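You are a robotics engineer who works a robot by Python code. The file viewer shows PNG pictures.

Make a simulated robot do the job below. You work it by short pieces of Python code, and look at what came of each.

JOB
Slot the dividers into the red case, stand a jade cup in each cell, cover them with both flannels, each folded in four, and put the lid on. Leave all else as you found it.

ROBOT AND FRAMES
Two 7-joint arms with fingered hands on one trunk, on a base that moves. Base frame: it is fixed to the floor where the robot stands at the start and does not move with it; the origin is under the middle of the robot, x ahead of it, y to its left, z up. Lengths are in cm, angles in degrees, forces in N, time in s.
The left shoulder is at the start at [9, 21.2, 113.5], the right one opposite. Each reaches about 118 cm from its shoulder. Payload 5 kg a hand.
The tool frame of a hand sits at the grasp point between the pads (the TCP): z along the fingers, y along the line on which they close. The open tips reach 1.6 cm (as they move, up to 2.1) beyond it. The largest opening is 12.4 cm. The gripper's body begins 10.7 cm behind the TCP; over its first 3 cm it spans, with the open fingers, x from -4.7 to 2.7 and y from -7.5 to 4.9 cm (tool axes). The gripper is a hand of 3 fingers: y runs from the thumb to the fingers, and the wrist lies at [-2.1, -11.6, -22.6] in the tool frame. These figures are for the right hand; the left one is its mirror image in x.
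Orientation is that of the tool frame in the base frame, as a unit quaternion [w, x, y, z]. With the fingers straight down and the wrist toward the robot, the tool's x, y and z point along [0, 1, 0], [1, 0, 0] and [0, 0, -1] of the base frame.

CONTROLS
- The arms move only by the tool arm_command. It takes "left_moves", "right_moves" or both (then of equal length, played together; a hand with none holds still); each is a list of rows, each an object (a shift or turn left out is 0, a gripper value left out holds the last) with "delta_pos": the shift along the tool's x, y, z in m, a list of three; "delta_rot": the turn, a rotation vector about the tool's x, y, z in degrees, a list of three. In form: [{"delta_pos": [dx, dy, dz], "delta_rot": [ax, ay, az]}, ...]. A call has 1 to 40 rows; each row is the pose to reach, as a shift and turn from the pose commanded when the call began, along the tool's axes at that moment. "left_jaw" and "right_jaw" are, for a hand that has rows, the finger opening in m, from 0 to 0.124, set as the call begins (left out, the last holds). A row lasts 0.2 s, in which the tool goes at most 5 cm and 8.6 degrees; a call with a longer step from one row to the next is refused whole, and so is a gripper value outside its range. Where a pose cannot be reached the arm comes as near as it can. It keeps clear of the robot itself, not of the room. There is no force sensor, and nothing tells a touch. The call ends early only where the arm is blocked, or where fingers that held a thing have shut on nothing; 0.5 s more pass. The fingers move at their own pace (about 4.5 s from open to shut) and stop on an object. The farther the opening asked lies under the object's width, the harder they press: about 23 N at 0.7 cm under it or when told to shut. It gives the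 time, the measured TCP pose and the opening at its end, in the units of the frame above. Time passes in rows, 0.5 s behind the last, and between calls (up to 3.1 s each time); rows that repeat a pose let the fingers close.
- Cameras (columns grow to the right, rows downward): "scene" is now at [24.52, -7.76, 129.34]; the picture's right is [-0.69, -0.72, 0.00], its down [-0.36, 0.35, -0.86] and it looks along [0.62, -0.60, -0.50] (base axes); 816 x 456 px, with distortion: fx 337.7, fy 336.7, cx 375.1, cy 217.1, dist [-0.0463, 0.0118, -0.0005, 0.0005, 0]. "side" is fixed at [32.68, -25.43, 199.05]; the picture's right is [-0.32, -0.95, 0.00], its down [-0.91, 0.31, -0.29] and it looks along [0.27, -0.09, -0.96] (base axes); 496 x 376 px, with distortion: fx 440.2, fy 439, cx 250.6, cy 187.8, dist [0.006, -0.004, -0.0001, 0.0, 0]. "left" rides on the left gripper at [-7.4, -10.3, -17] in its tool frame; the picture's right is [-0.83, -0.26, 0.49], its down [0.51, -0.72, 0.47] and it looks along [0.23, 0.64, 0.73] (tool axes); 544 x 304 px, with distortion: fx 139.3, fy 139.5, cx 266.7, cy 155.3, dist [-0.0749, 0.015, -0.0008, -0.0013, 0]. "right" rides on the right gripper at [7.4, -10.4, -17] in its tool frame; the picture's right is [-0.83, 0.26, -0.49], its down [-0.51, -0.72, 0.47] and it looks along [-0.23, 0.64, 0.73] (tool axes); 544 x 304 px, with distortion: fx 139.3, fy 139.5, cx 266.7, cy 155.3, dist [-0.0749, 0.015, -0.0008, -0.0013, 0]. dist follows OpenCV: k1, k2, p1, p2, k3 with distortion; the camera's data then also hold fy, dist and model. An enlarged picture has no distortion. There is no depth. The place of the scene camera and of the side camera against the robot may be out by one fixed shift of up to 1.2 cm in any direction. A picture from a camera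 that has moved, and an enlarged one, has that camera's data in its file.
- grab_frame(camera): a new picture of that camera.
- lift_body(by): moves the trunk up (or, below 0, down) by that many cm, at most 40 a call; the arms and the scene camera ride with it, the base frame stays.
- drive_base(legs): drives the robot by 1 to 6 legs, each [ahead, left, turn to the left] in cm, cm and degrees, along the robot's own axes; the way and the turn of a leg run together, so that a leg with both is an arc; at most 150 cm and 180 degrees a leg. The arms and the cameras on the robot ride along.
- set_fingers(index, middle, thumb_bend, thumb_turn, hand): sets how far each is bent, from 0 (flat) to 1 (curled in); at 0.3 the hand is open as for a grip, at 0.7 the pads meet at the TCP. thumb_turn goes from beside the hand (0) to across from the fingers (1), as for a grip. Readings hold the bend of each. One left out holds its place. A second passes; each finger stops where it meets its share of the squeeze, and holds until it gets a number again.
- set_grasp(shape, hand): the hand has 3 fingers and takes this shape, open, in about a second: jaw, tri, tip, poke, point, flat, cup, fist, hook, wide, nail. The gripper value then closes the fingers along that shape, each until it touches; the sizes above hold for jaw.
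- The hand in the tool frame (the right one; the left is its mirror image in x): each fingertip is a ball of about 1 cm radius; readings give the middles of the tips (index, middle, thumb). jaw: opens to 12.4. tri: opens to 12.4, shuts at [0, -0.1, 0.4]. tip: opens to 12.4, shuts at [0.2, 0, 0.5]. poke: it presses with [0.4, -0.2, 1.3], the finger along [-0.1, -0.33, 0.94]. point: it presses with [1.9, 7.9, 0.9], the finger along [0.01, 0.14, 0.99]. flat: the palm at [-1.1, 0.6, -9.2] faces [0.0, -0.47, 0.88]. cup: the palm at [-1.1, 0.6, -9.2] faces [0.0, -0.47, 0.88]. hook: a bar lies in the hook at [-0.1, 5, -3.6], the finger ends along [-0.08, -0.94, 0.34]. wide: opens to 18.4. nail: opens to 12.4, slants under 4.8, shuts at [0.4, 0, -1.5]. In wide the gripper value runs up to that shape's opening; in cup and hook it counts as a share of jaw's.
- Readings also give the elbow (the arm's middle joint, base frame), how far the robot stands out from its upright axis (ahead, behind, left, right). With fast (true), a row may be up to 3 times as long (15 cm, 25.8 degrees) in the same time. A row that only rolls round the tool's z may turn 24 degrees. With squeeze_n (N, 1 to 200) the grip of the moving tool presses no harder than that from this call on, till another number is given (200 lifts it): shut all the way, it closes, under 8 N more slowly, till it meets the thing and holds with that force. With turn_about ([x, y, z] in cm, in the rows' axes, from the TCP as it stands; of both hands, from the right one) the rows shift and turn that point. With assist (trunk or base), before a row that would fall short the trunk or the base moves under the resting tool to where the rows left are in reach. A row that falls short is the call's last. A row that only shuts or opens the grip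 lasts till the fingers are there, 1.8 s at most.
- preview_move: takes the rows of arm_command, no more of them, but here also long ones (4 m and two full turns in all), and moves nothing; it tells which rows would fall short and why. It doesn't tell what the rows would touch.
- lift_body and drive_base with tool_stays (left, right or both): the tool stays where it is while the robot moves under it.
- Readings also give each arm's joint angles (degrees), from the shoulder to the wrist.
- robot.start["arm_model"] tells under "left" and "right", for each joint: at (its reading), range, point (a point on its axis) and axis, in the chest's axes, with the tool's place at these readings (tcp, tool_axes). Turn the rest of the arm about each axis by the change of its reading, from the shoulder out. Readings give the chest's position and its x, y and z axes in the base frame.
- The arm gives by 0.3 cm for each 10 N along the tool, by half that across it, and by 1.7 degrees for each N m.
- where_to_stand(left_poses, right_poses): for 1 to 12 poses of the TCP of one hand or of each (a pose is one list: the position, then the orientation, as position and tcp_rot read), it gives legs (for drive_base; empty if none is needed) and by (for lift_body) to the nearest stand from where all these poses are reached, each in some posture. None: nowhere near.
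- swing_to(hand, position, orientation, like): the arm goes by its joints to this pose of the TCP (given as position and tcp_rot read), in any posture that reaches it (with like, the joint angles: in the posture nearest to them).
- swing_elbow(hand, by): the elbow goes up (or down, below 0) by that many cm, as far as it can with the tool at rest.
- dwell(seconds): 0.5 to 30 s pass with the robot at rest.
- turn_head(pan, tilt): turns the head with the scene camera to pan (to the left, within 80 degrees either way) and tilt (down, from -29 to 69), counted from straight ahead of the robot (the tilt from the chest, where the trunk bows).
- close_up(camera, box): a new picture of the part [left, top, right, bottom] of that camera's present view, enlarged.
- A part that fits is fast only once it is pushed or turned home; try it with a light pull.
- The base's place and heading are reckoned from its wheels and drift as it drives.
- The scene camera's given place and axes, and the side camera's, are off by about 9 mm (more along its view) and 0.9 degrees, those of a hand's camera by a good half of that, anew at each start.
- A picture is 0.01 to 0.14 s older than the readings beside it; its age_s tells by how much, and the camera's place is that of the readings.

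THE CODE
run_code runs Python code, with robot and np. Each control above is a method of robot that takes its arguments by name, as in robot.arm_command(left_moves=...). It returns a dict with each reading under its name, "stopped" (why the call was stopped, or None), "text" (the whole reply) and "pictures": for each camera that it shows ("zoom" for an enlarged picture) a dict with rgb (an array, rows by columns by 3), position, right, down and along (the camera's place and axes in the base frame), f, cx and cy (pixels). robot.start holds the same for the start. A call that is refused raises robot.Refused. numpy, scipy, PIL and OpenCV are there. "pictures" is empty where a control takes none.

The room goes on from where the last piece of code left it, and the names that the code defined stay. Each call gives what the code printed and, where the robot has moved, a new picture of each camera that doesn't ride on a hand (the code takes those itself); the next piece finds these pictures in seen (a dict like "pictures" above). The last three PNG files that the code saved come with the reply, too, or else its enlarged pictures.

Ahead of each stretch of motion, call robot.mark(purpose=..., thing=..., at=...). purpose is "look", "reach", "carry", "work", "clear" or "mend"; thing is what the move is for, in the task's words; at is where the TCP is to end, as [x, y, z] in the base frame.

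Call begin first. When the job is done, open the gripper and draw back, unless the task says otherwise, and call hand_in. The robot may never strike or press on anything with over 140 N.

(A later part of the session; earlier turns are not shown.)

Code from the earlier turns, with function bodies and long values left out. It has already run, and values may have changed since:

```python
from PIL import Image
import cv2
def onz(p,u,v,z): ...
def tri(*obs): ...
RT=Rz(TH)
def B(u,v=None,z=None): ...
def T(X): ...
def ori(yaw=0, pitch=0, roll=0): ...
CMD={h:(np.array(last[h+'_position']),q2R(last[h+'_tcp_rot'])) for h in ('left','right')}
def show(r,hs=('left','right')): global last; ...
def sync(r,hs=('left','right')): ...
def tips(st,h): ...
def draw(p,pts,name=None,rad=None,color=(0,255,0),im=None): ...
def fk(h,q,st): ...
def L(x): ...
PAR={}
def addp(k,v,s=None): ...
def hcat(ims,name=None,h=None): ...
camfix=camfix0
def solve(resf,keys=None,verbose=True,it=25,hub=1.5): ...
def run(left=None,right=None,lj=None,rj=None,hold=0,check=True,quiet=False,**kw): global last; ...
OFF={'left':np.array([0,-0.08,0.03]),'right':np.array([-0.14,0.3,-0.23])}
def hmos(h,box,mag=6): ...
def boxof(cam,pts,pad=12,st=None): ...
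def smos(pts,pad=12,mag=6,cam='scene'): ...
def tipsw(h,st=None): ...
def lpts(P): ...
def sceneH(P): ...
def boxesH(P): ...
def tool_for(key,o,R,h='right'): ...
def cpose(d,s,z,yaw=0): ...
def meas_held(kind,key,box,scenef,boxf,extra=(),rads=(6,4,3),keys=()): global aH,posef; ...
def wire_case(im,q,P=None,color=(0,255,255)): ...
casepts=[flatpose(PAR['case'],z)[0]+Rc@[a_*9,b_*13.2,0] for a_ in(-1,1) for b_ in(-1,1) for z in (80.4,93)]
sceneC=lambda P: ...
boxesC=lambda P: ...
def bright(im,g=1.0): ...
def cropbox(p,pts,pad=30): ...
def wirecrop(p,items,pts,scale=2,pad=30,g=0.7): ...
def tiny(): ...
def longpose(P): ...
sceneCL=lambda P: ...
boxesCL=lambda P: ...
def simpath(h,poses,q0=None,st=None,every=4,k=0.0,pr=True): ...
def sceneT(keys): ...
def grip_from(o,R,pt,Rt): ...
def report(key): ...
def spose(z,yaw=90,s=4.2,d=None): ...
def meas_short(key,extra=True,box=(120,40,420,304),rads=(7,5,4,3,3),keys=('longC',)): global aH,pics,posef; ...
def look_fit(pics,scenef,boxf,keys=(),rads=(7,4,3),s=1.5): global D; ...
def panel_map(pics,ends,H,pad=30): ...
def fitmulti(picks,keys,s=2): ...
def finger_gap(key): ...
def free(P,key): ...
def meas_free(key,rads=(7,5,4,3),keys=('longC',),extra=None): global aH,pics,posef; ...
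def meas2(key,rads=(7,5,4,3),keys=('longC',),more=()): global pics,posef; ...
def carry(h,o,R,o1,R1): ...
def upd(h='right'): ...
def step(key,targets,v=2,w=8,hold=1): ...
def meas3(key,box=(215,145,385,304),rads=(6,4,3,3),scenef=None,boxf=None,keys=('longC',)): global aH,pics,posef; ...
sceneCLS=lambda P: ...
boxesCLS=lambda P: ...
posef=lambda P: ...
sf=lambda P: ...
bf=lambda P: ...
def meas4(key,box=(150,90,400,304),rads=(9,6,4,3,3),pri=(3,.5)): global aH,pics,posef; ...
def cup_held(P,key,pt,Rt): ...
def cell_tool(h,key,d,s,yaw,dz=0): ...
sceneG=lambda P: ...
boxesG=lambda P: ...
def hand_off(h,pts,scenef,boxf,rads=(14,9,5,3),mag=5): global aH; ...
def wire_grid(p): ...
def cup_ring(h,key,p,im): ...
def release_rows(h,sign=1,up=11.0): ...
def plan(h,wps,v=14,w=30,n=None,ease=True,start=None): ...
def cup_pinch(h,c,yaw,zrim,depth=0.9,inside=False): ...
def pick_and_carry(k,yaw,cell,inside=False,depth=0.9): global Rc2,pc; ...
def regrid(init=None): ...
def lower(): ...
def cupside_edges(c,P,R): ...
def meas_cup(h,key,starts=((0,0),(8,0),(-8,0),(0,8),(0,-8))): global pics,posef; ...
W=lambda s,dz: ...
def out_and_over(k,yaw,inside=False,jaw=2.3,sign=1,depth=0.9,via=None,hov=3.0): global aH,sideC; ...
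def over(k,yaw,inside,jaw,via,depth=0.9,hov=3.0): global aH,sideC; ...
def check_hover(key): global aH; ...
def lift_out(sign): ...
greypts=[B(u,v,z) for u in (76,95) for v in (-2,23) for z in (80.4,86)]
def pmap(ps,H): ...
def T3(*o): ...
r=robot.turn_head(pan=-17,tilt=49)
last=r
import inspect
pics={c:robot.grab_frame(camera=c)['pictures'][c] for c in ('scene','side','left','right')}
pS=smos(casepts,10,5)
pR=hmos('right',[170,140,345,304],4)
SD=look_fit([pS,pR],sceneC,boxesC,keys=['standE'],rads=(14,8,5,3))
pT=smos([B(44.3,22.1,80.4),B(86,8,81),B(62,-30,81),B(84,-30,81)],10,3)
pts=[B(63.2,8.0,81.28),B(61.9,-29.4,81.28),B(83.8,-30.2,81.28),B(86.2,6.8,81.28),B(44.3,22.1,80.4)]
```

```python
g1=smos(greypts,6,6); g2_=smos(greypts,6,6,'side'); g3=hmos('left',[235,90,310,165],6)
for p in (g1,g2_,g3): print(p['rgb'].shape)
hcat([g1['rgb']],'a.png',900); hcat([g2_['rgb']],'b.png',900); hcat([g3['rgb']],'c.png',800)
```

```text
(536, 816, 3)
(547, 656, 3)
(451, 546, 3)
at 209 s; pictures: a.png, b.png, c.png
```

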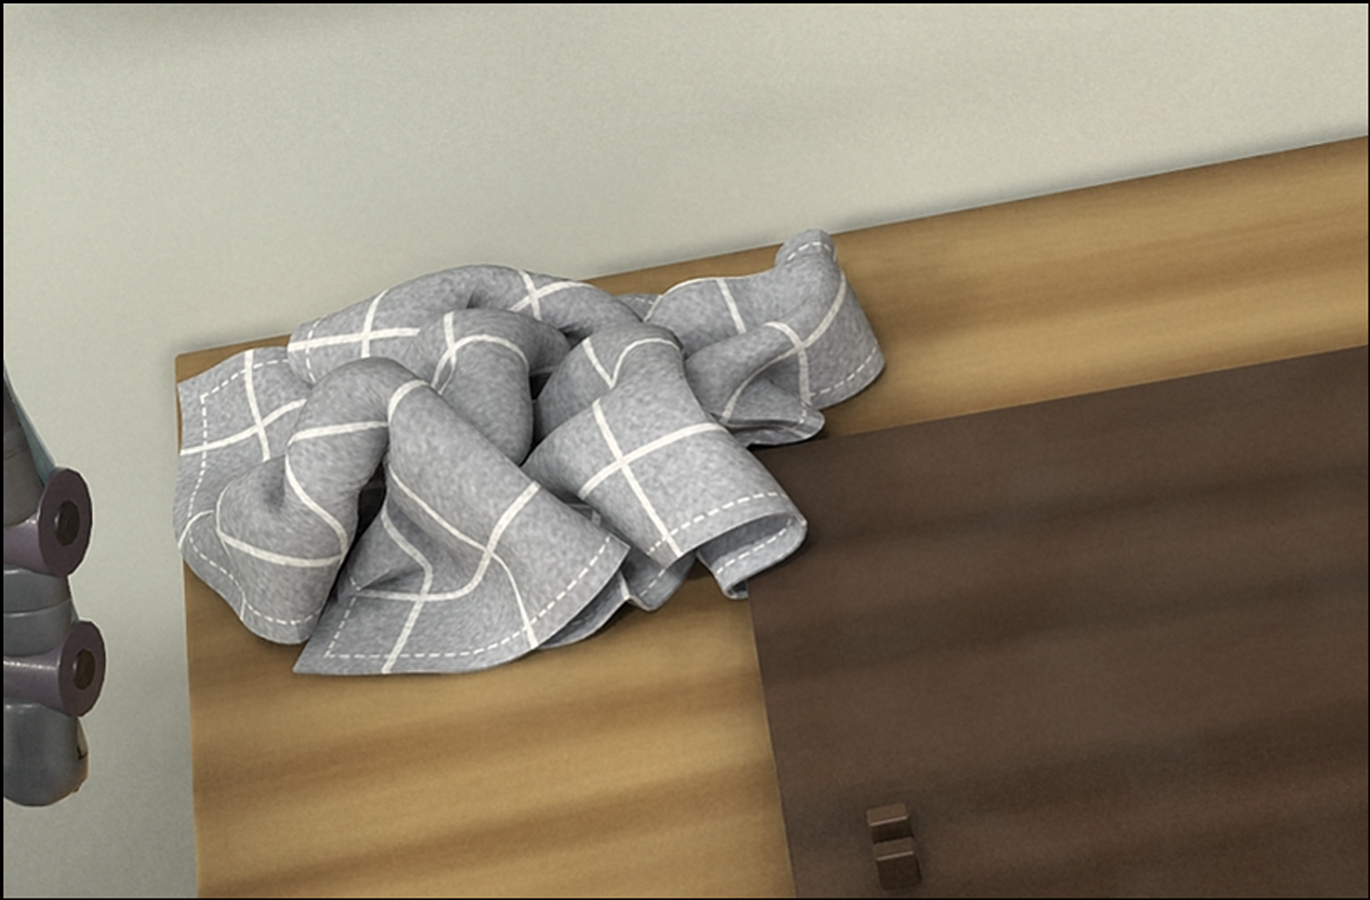

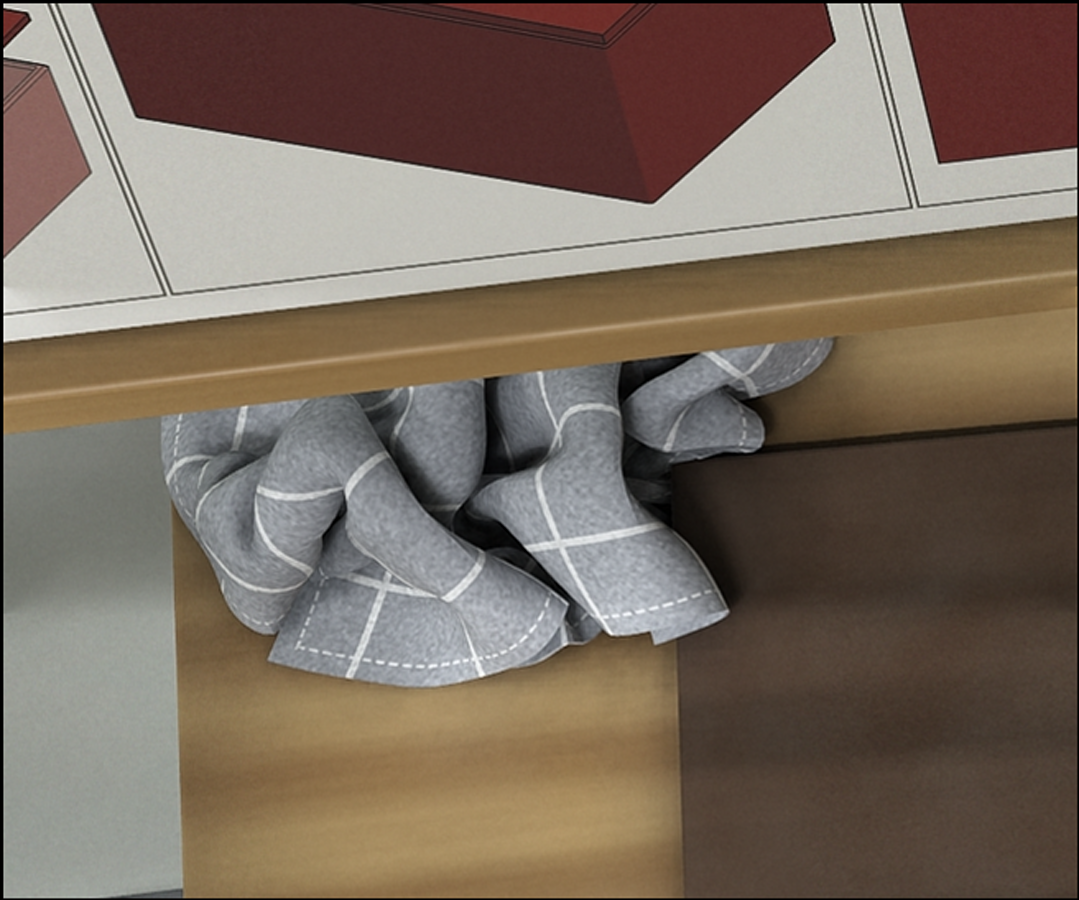

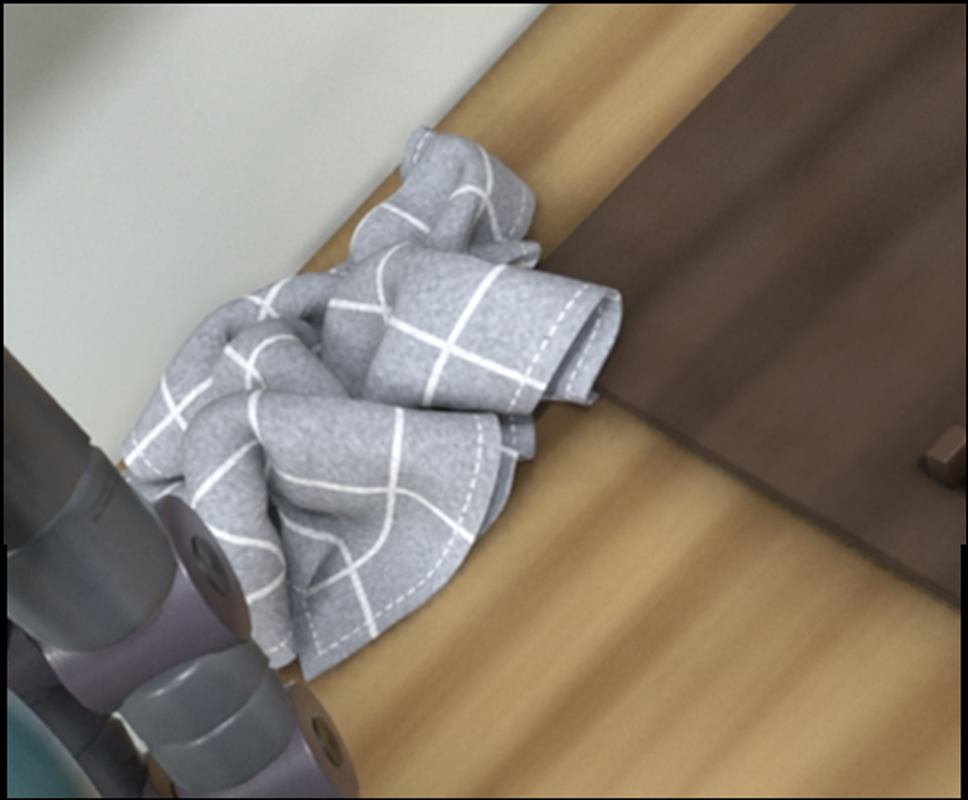

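```python
def crop(p,box,H,scaleH):
    s=p['rgb'].shape[0]/scaleH; b=[int(x*s) for x in box]; im=p['rgb'][b[1]:b[3],b[0]:b[2]]
    return cv2.resize(im,(int(im.shape[1]*H/im.shape[0]),H),interpolation=cv2.INTER_LANCZOS4)
hcat([crop(g1,(560,440,840,660),700,900),crop(g3,(440,240,680,480),700,800)],'a.png')
f1=pmap([g1],900);f2=pmap([g2_],900);f3=pmap([g3],800)
print('c1',T3(f1(293,672),f2(268,660),f3(307,679)))
print('x11',T3(f1(425,597),f2(383,585),f3(352,570)))
print('e1',T3(f1(385,671),f2(350,678),f3(375,637)))
print('e2',T3(f1(535,647),f2(482,676),f3(474,541)))
print('x12',T3(f1(492,553),f2(450,598),f3(393,491)))
print('xR',T3(f1(622,461),f2(558,541),f3(449,347)))
print('eR',T3(f1(680,557),f2(608,632),f3(546,388)))
print('tipR',T3(f1(731,596),f2(655,644),f3(593,404)))
print('c4',T(onz(*f1(178,384),80.7)))
```

```text
c1 (array([81.2 , 19.4 , 80.41]), [0.14, 0.08, 0.22])
x11 (array([83.1 , 15.97, 80.36]), [0.18, 0.12, 0.25])
e1 (array([80.33, 17.08, 80.49]), [0.19, 0.06, 0.24])
e2 (array([79.76, 13.17, 80.81]), [0.15, 0.1, 0.24])
x12 (array([81.7 , 13.64, 82.59]), [0.19, 0.08, 0.16])
xR (array([82.21,  9.86, 84.45]), [0.13, 0.13, 0.25])
eR (array([79.85,  8.96, 82.87]), [0.1, 0.17, 0.26])
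tipR (array([79.93,  8.  , 81.05]), [0.13, 0.22, 0.32])
c4 [94.25 21.97 80.7 ]
at 209 s; pictures: a.png
```

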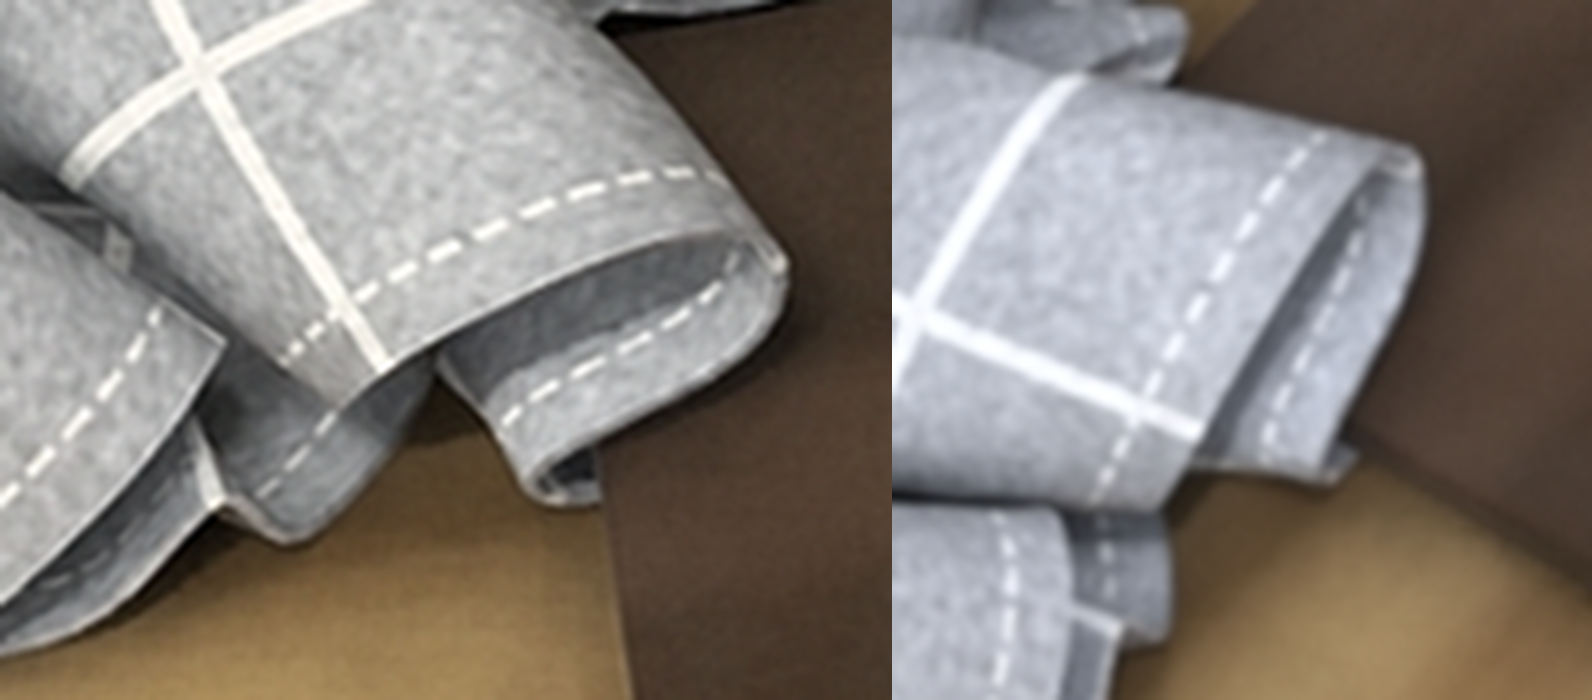

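```python
print(last['left_fingertips'],last['left_bend'],last['left_opening'])
robot.mark(purpose='reach',thing='grey flannel',at=[float(x) for x in B(81.8,17.3,82.0)])
r=robot.set_grasp(shape='tip',hand='left'); last=r
print(r['text'])
hp=[np.array(r['left_position'])+d for d in ([0,0,-3],[8,0,0],[-8,0,0],[0,8,10],[0,-8,10])]
a=smos(hp,10,5); b=smos(hp,10,5,'side')
hcat([a['rgb'],b['rgb']],'a.png',600)
```

```text
[[-0.76, 1.61, 0.49], [1.56, 1.78, 0.53], [0.03, -1.79, 0.32]] [0.66, 0.66, 0.65, 1.0] 1.48
t: 209.8
left_position: [66.42, 9.15, 95.01]
left_tcp_rot: [-0.001, 0.876, 0.482, 0.0]
left_opening: 11.73
left_shape: tip
left_bend: [0.32, 0.93, 0.31, 0.97]
left_fingertips: [[-0.06, 6.51, 0.51], [1.35, -0.47, -5.62], [-0.03, -7.07, 0.35]]
left_joint angles: [75.4, 48.0, -58.3, 110.9, 47.3, -70.6, 36.8]
left_elbow: [37.99, 56.08, 110.61]
right_position: [46.68, -59.44, 93.46]
right_tcp_rot: [0.001, 0.939, 0.344, 0.0]
right_opening: 1.44
right_shape: fingers
right_bend: [0.63, 0.63, 0.73, 1.0]
right_fingertips: [[0.75, 1.98, 0.49], [-1.5, 2.06, 0.31], [-0.06, -0.72, 0.35]]
right_joint angles: [39.8, 57.8, -11.0, 104.3, 31.9, -83.3, 52.7]
right_elbow: [-5.49, -52.8, 105.72]
trunk travel left (down, up): [-48.4, 8.0]
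robot x, y, heading: [-7.95, 10.59, -13.4]
stands out: [80.0, 26.0, 64.0, 70.0]
chest position: [-4.32, 9.91, 130.21]
chest axes: [[0.9035, -0.2135, -0.3718], [0.2299, 0.9732, 0.0], [0.3618, -0.0855, 0.9283]]
head pan, tilt: [-16.9, 49.0]
at 211 s; pictures: scene, side, a.png
```

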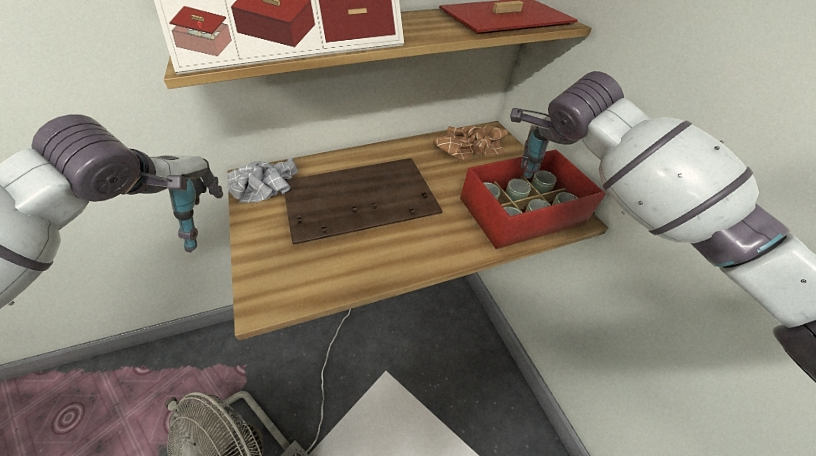

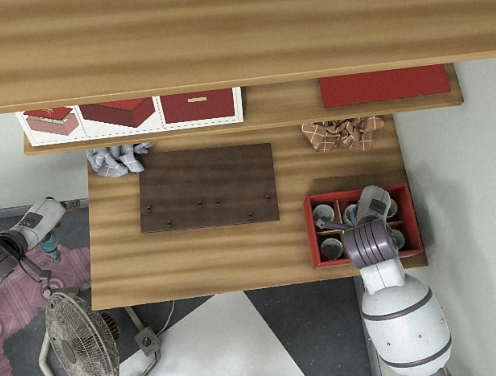

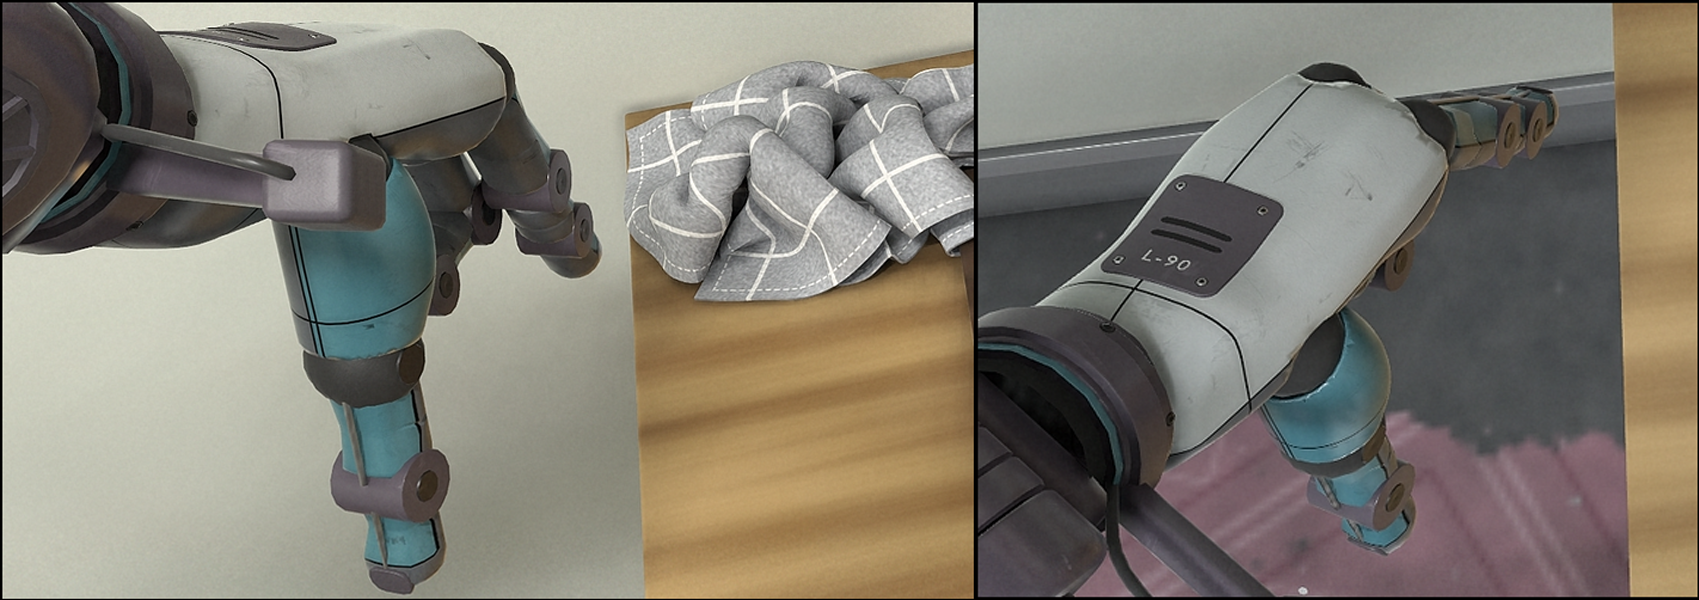

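```python
sync(last,['left'])
print(T(onz(camfix(dict(pics['scene'],cam='scene')),338/2,152/2,117.4)))
Rg=ori(-68)
pl=plan('left',[(B(68,21.5,88.3),ori(-40)),(B(75.5,19.3,86.3),ori(-60)),(B(81.0,17.3,84.4),Rg)],v=8.5,w=25)
o=simpath('left',pl,every=3); print(len(pl))
o=simpath('left',[(B(81.8,16.9,81.7),Rg)],q0=o[-1][0])
print(T(o[-1][1]).round(1))
```

```text
[ 75.35  21.38 117.4 ]
   2 [64. 22. 92.] [ 75  47 -60 106  51 -65  28] m 38 e 0.0 elb [ 26.  62. 110.] wr [ 55.  30. 115.]
   5 [68. 22. 88.] [ 76  44 -62  97  60 -58   9] m 47 e 0.0 elb [ 27.  60. 109.] wr [ 60.  31. 111.]
   8 [72. 20. 87.] [ 79  39 -63  84  73 -56 -14] m 59 e 0.0 elb [ 31.  57. 109.] wr [ 67.  31. 110.]
   11 [77. 19. 86.] [ 82  31 -62  68  83 -59 -35] m 54 e 0.0 elb [ 34.  51. 110.] wr [ 73.  30. 108.]
   14 [81. 17. 85.] [ 84  24 -61  54  87 -62 -49] m 47 e 0.0 elb [ 37.  45. 110.] wr [ 78.  29. 107.]
   15 [81. 17. 84.] [ 85  23 -61  53  88 -62 -50] m 46 e 0.0 elb [ 37.  45. 110.] wr [ 79.  29. 107.]
16
   0 [82. 17. 82.] [ 84  20 -61  47  88 -61 -54] m 43 e 0.0 elb [ 38.  43. 110.] wr [ 79.  28. 104.]
[[ -4.1  21.5 129.5]
 [ -4.   29.9 129.5]
 [  8.1  34.7 123.2]
 [ 37.9  42.7 109.7]
 [ 51.9  40.1 106.7]
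 [ 79.4  28.4 104.3]
 [ 80.7  25.4  99.9]]
at 211 s; pictures: none, as the robot has not moved
```

```python
r=run(left=pl,lj=2.6)
def lookL(h='left',pad=7):
    c=np.array(last[h+'_position'])+[0,0,-2]
    pts=[c+d for d in ([pad,0,0],[-pad,0,0],[0,pad,0],[0,-pad,0],[0,0,3])]
    a=smos(pts,4,6); b=smos(pts,4,6,'side'); bx=boxof(h,pts,6); c_=hmos(h,bx,6)
    return a,b,c_
a,b,c=lookL()
ims=[draw(camfix(p),tipsw('left')[[0,2]],rad=0.95) for p in (a,b,c)]
hcat([ims[0]],'a.png',800);hcat([ims[1]],'b.png',700);hcat([ims[2]],'c.png',800)
```

```text
t 216.5 None
left T [81.02 17.3  84.44] err [0.02 0.   0.04] 0.3 open 2.68 q [ 84  23 -60  53  87 -62 -50] elb [ 37.  45. 110.]
  tips [[-0.17, 2.21, 0.48], [1.27, -0.4, -5.72], [-0.01, -2.45, 0.23]] [0.61, 0.93, 0.61, 1.0]
at 216 s; pictures: scene, side, a.png, b.png, c.png
```

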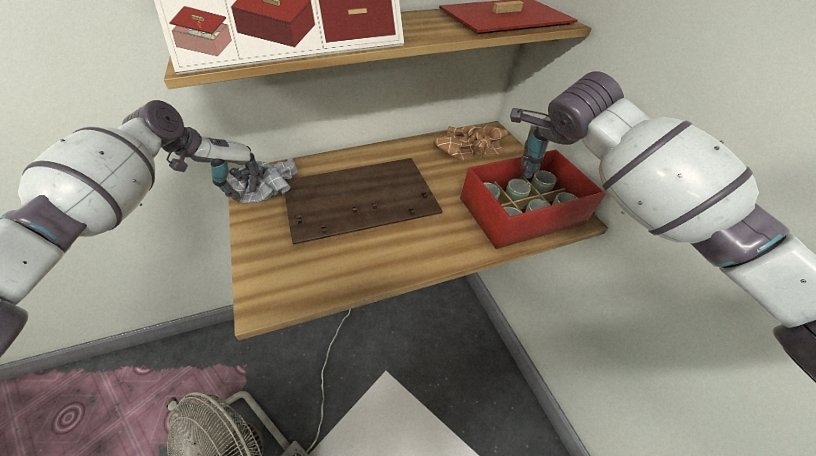

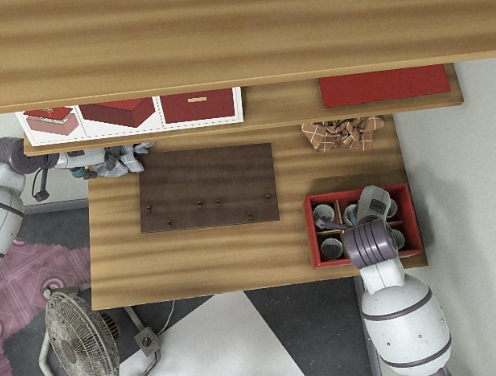

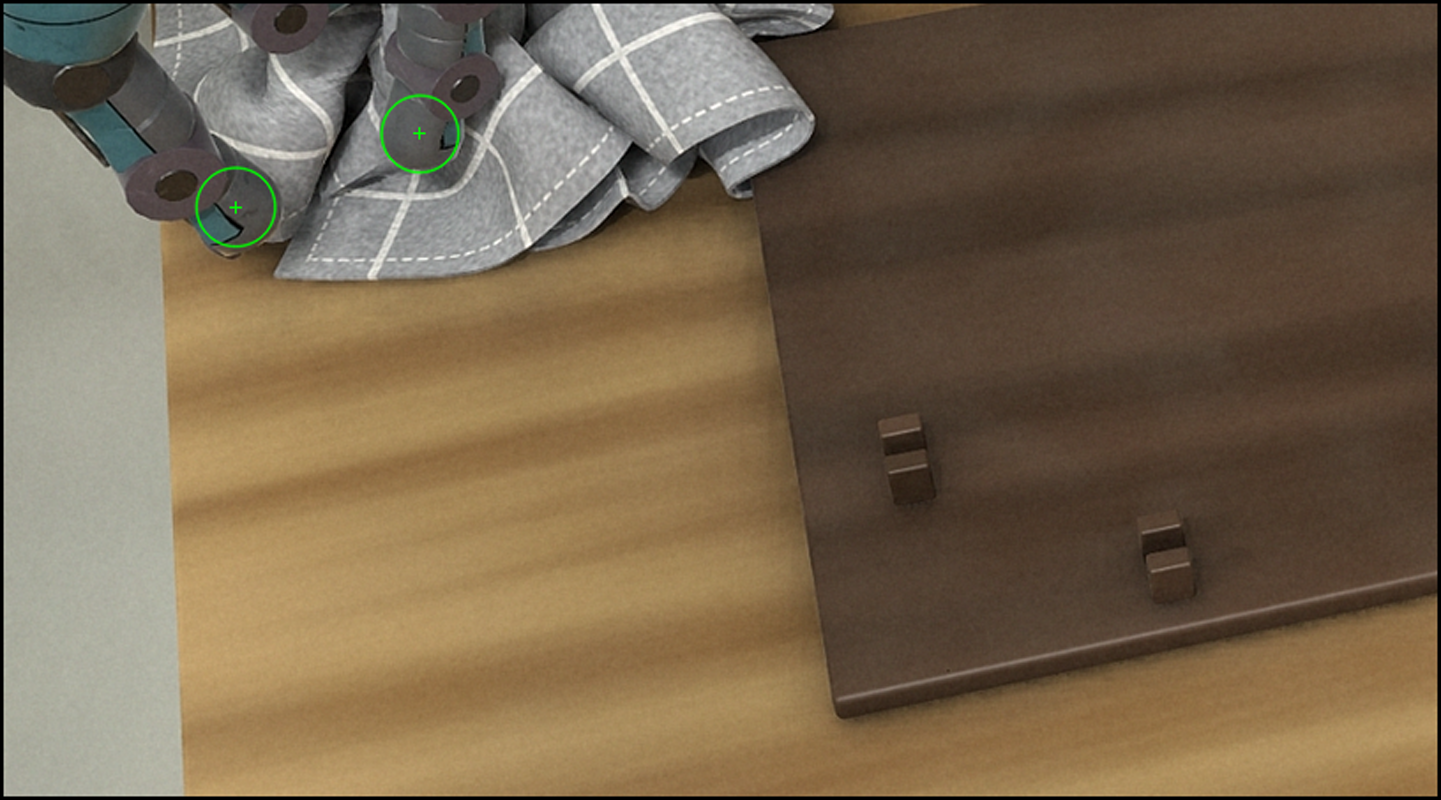

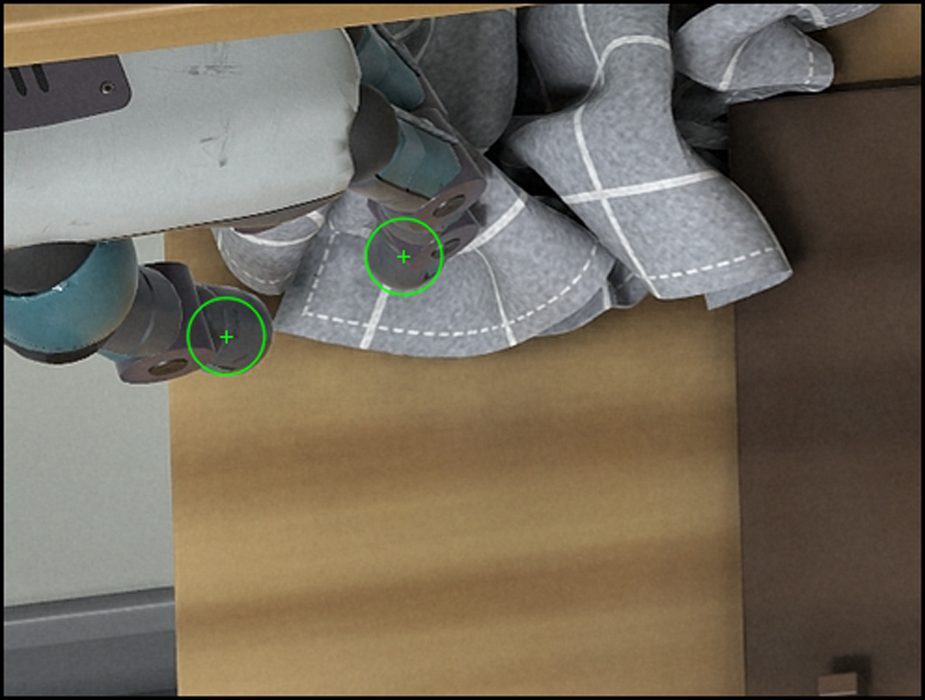

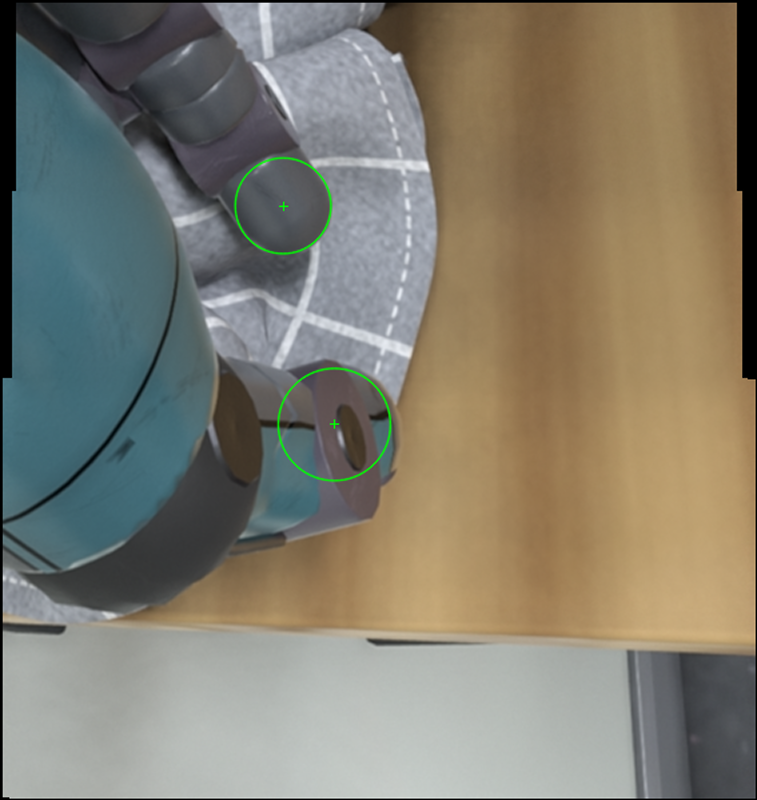

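```python
def tgt(h,u,v,z): return B(u,v,z)-OFF[h]
Rg=ori(-77,2)
pl=plan('left',[(tgt('left',81.75,16.7,82.6),Rg,5),(tgt('left',81.85,16.6,81.62),Rg,3)],w=20)
r=run(left=pl)
print(T(tipsw('left')))
a,b,c=lookL(pad=5)
r=run(left=[CMD['left']],lj=0,squeeze_n=20)
print(T(tipsw('left')))
a2,b2,c2=lookL(pad=5)
hcat([a['rgb'][:,:500],a2['rgb'][:,:500]],'a.png',700);hcat([c['rgb'],c2['rgb']],'c.png',700)
```

```text
t 217.9 None
left T [82.12 16.87 82.2 ] err [-0.04  0.07  0.62] 0.2 open 2.7 q [ 85  17 -57  39  92 -67 -69] elb [ 39.  40. 111.]
  tips [[-0.17, 2.21, 0.48], [1.27, -0.4, -5.72], [-0.01, -2.45, 0.23]] [0.61, 0.93, 0.61, 1.0]
[[82.15 14.46 81.83]
 [82.92 17.52 87.94]
 [81.25 19.04 81.93]]
t 220.5 None
left T [82.13 16.9  82.15] err [-0.02  0.09  0.57] 0.3 open 0.0 q [ 85  17 -57  39  92 -67 -68] elb [ 39.  40. 111.]
  tips [[-0.52, -0.45, 0.18], [1.31, -0.5, -6.4], [0.09, -1.77, 0.26]] [0.72, 0.97, 0.65, 1.0]
[[81.22 17.01 81.99]
 [82.95 17.66 88.57]
 [81.52 18.43 81.87]]
at 221 s; pictures: scene, side, a.png, c.png
```

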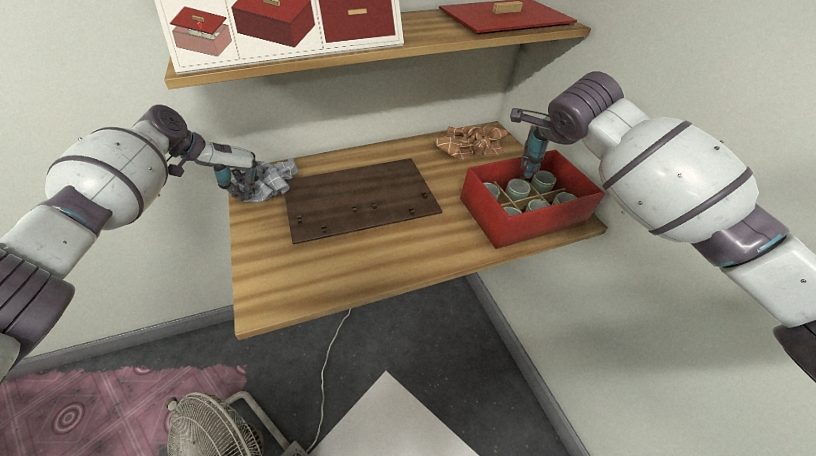

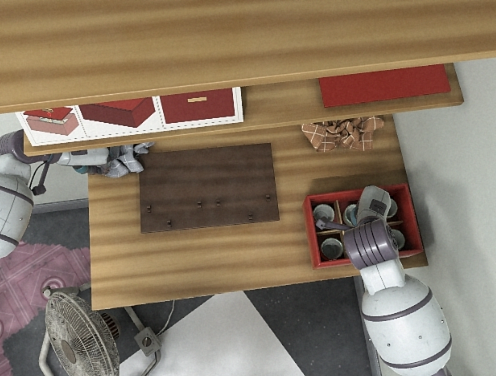

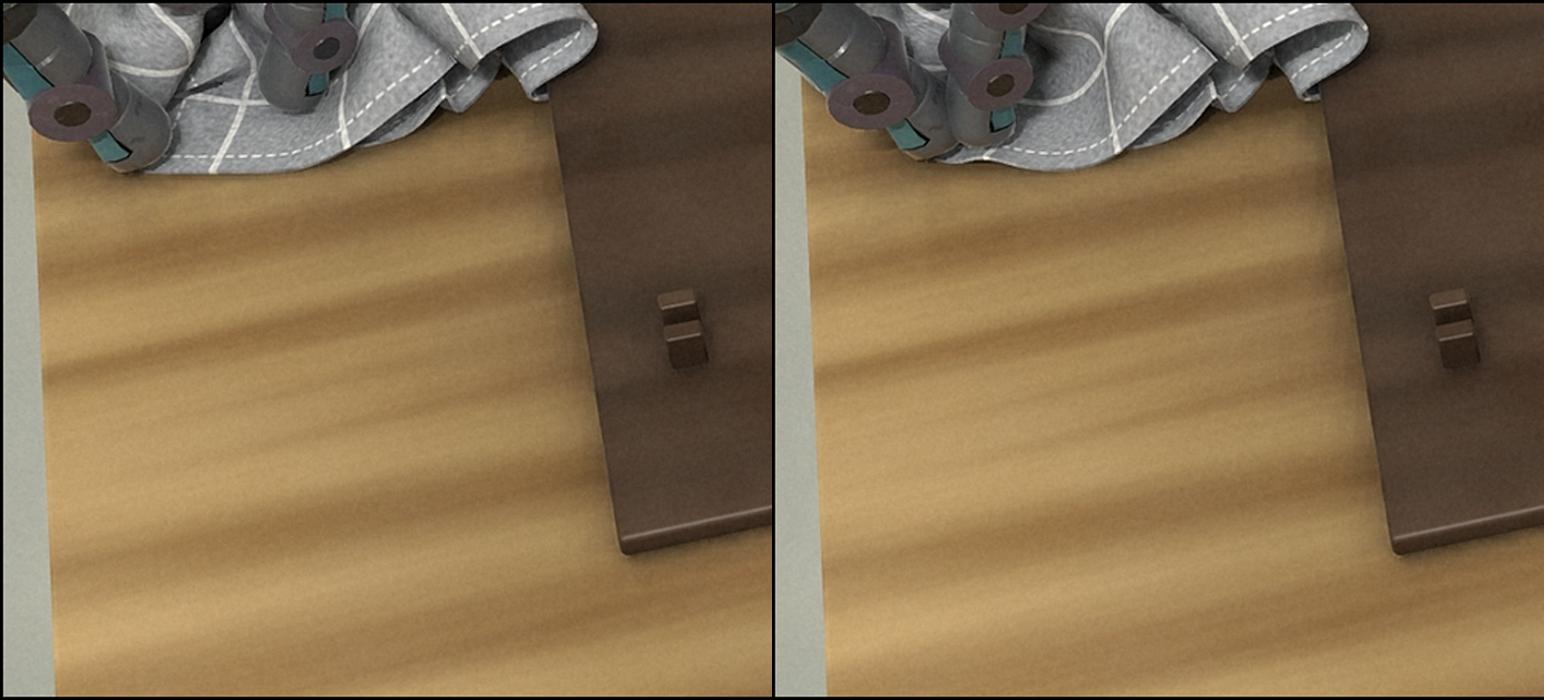

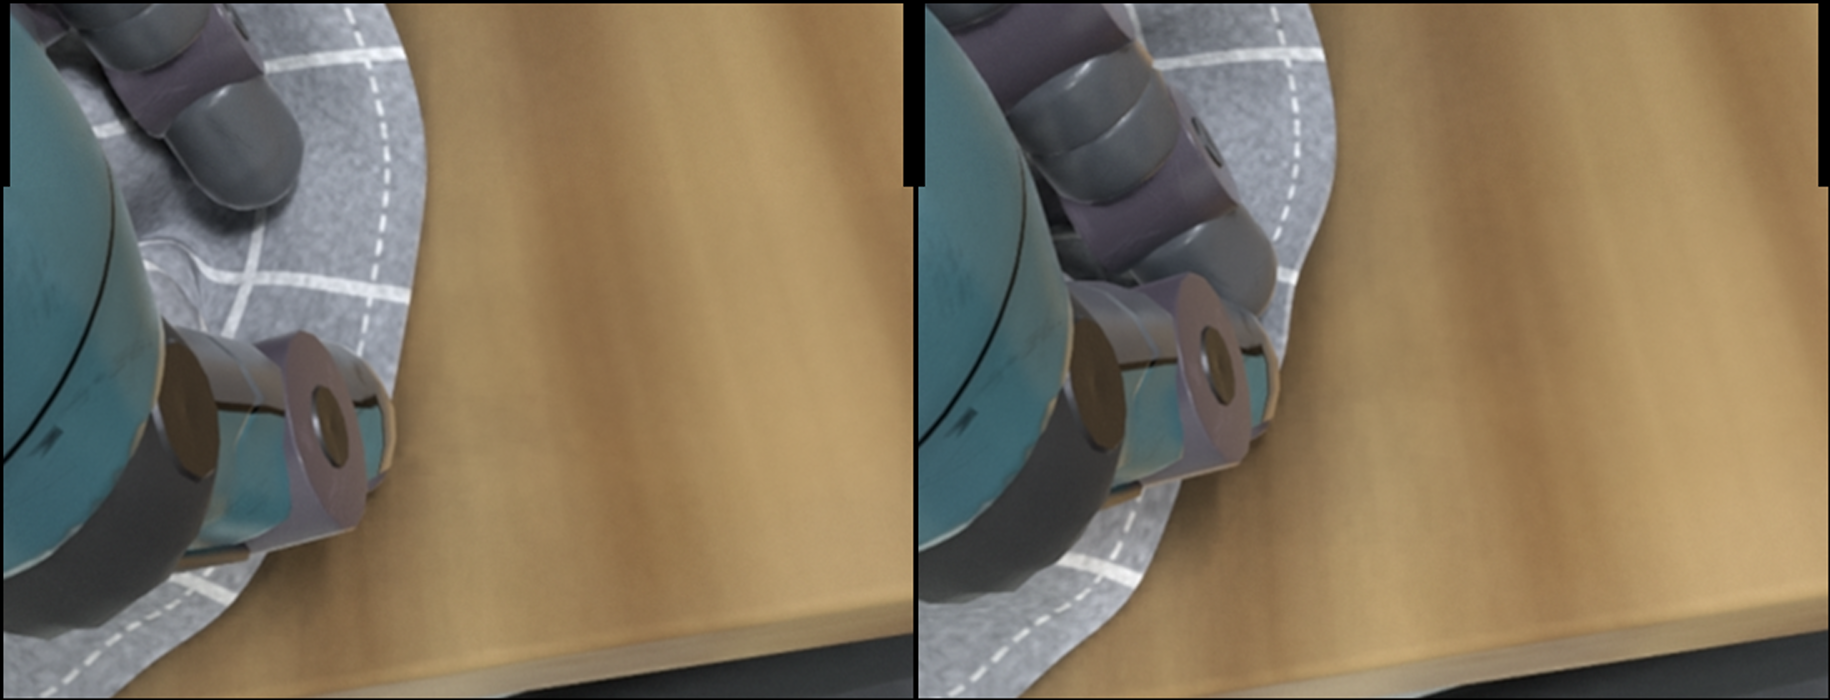

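```python
def tight(cam,c,pad,mag=6):
    pts=[np.array(c)+d for d in ([pad,0,0],[-pad,0,0],[0,pad,0],[0,-pad,0],[0,0,pad],[0,0,-pad])]
    if cam in ('scene','side'): p=smos(pts,0,mag,cam)
    else: p=hmos(cam,boxof(cam,pts,0),mag)
    b=cropbox(p,pts,0); q=dict(p); q['rgb']=p['rgb'][b[1]:b[3],b[0]:b[2]].copy(); q['cx']=p['cx']-b[0]; q['cy']=p['cy']-b[1]; return q
c0=B(81.5,17.5,81.5)
ps=[tight('scene',c0,5),tight('side',c0,5),tight('right',c0,6)]
hcat([p['rgb'] for p in ps],'a.png',640)
```

```text
at 221 s; pictures: none, as the robot has not moved
```

```python
print([p['rgb'].shape for p in ps])
im=hcat([p['rgb'] for p in ps],None,600); print(im.shape)
Image.fromarray(im).save('p1.png')
```

```text
[(163, 225, 3), (189, 206, 3), (1745, 3060, 3)]
(600, 2533, 3)
at 221 s; pictures: none, as the robot has not moved
```

```python
hcat([p['rgb'] for p in ps[:2]],'a.png',700)
```

```text
at 221 s; pictures: a.png
```

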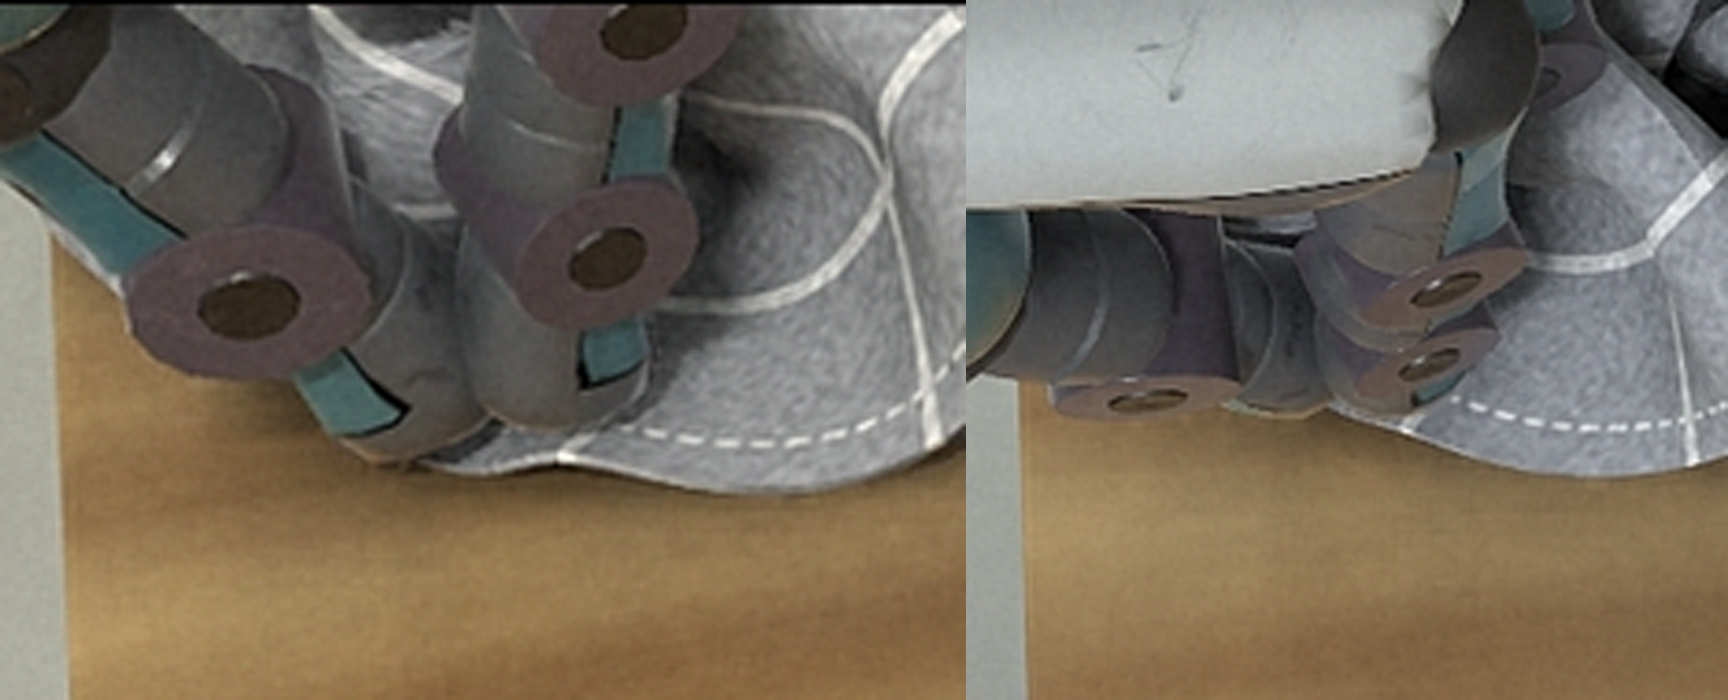

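```python
robot.mark(purpose='work',thing='grey flannel',at=[float(x) for x in B(63,28,89)])
pl=plan('left',[(B(81.6,17.2,83.6),Rg,5),(B(78.5,19,86),ori(-72),8)],w=20)
r=run(left=pl)
c0=B(81,15,83)
ps=[tight('scene',c0,11),tight('side',c0,9),tight('left',B(80,17,82),6)]
hcat([p['rgb'] for p in ps[:2]],'a.png',700);hcat([ps[2]['rgb']],'b.png',600)
```

```text
t 223.1 None
left T [78.54 18.97 86.02] err [ 0.04 -0.03  0.02] 0.3 open 0.36 q [ 84  27 -60  59  88 -65 -51] elb [ 36.  48. 110.]
  tips [[-0.52, 0.29, 0.39], [1.24, -0.38, -6.53], [0.03, -1.27, 0.25]] [0.71, 0.98, 0.66, 1.0]
at 223 s; pictures: scene, side, a.png, b.png
```

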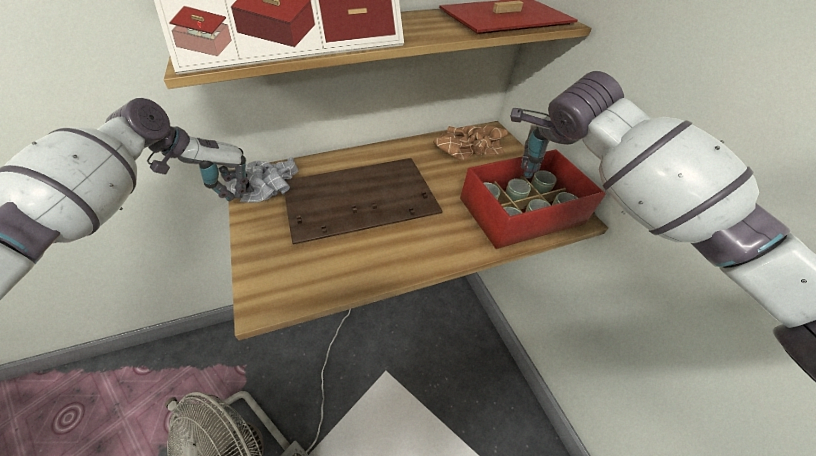

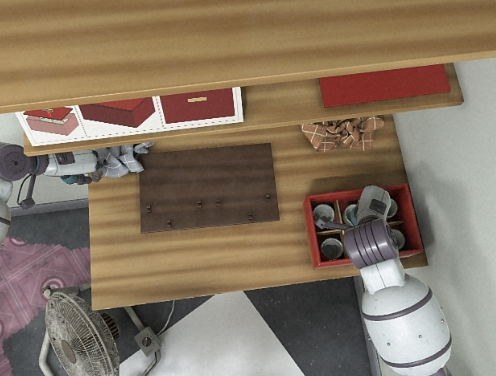

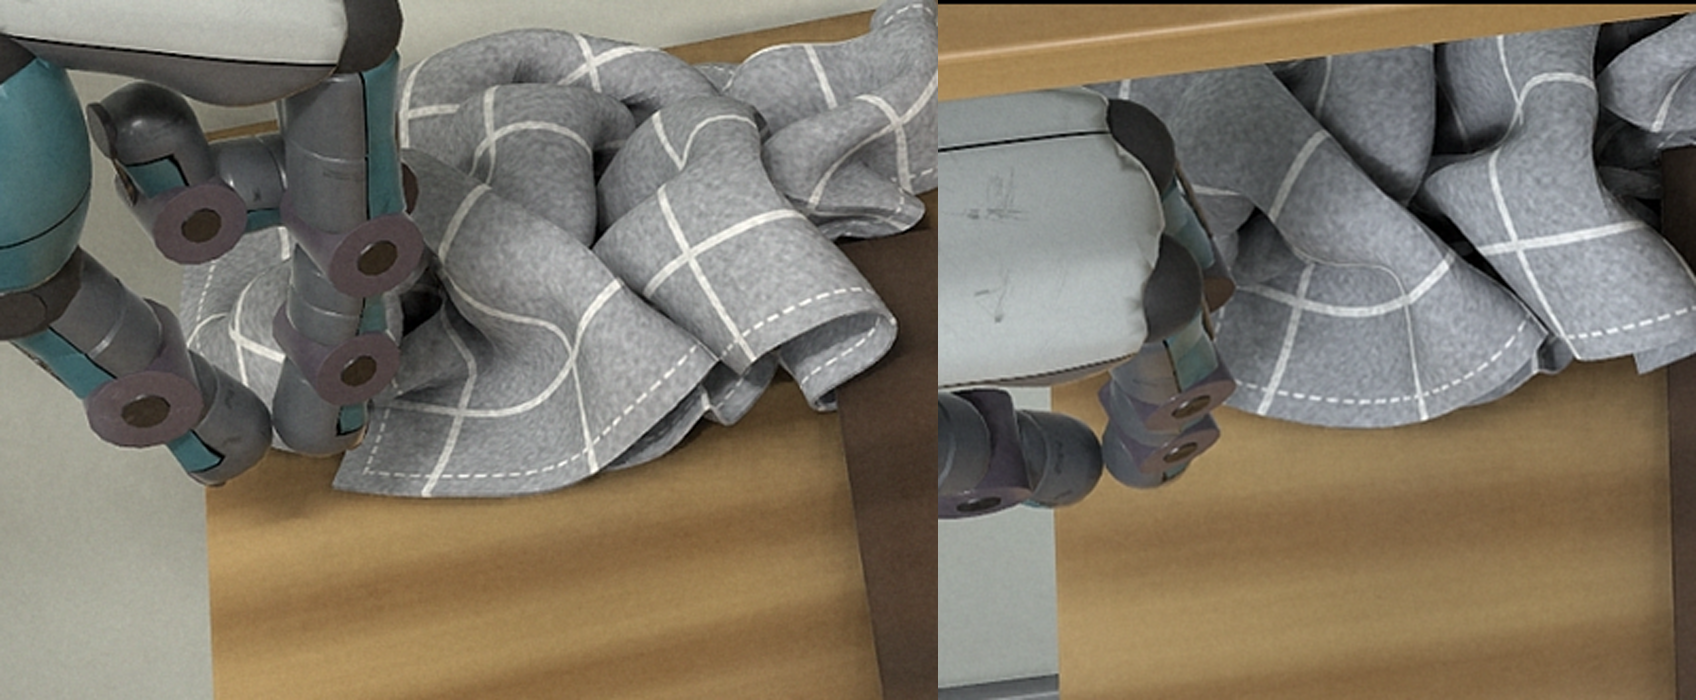

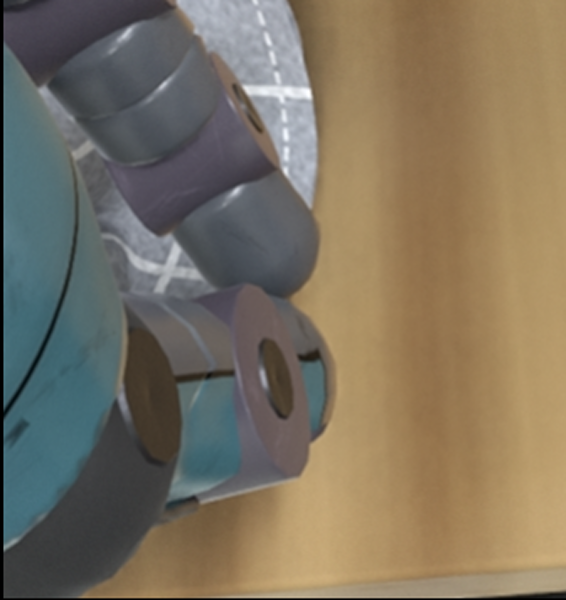

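```python
def sub(p,pts,pad=0):
    b=cropbox(p,pts,pad); q=dict(p); q['rgb']=p['rgb'][b[1]:b[3],b[0]:b[2]].copy(); q['cx']=p['cx']-b[0]; q['cy']=p['cy']-b[1]; return q
def up(p,s):
    q=dict(p); q['rgb']=cv2.resize(p['rgb'],None,fx=s,fy=s,interpolation=cv2.INTER_LANCZOS4); q['f']=p['f']*s; q['cx']=(p['cx']+.5)*s-.5; q['cy']=(p['cy']+.5)*s-.5; return q
def cube(c,pad): return [np.array(c)+d for d in ([pad,0,0],[-pad,0,0],[0,pad,0],[0,-pad,0],[0,0,pad],[0,0,-pad])]
def fitH(p,H): return up(p,H/p['rgb'].shape[0])
tw=tipsw('left',a['st'])[[0,2]]
P3=[fitH(sub(p,cube(tw.mean(0),4.5)),560) for p in (a,b,c)]
hcat([draw(camfix(p),tw,rad=0.95) for p in P3[:2]],'a.png')
tw2=tipsw('left')[[0,2]]
Q3=[fitH(tight(cm,tw2.mean(0),4),600) for cm in ('scene','side','left')]
hcat([draw(camfix(p),tw2,rad=0.95) for p in Q3[:2]],'b.png')
hcat([draw(camfix(P3[2]),tw,rad=0.95),draw(camfix(Q3[2]),tw2,rad=0.95)],'c.png')
f=pmap(ps[:2],700); print(T(onz(*f(333,487),80.45)),T3(f(428,495),f(1266,414)))
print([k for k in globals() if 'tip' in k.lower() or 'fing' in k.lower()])
```

```text
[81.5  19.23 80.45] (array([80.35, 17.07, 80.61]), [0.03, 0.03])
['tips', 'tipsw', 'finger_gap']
at 223 s; pictures: a.png, b.png, c.png
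```

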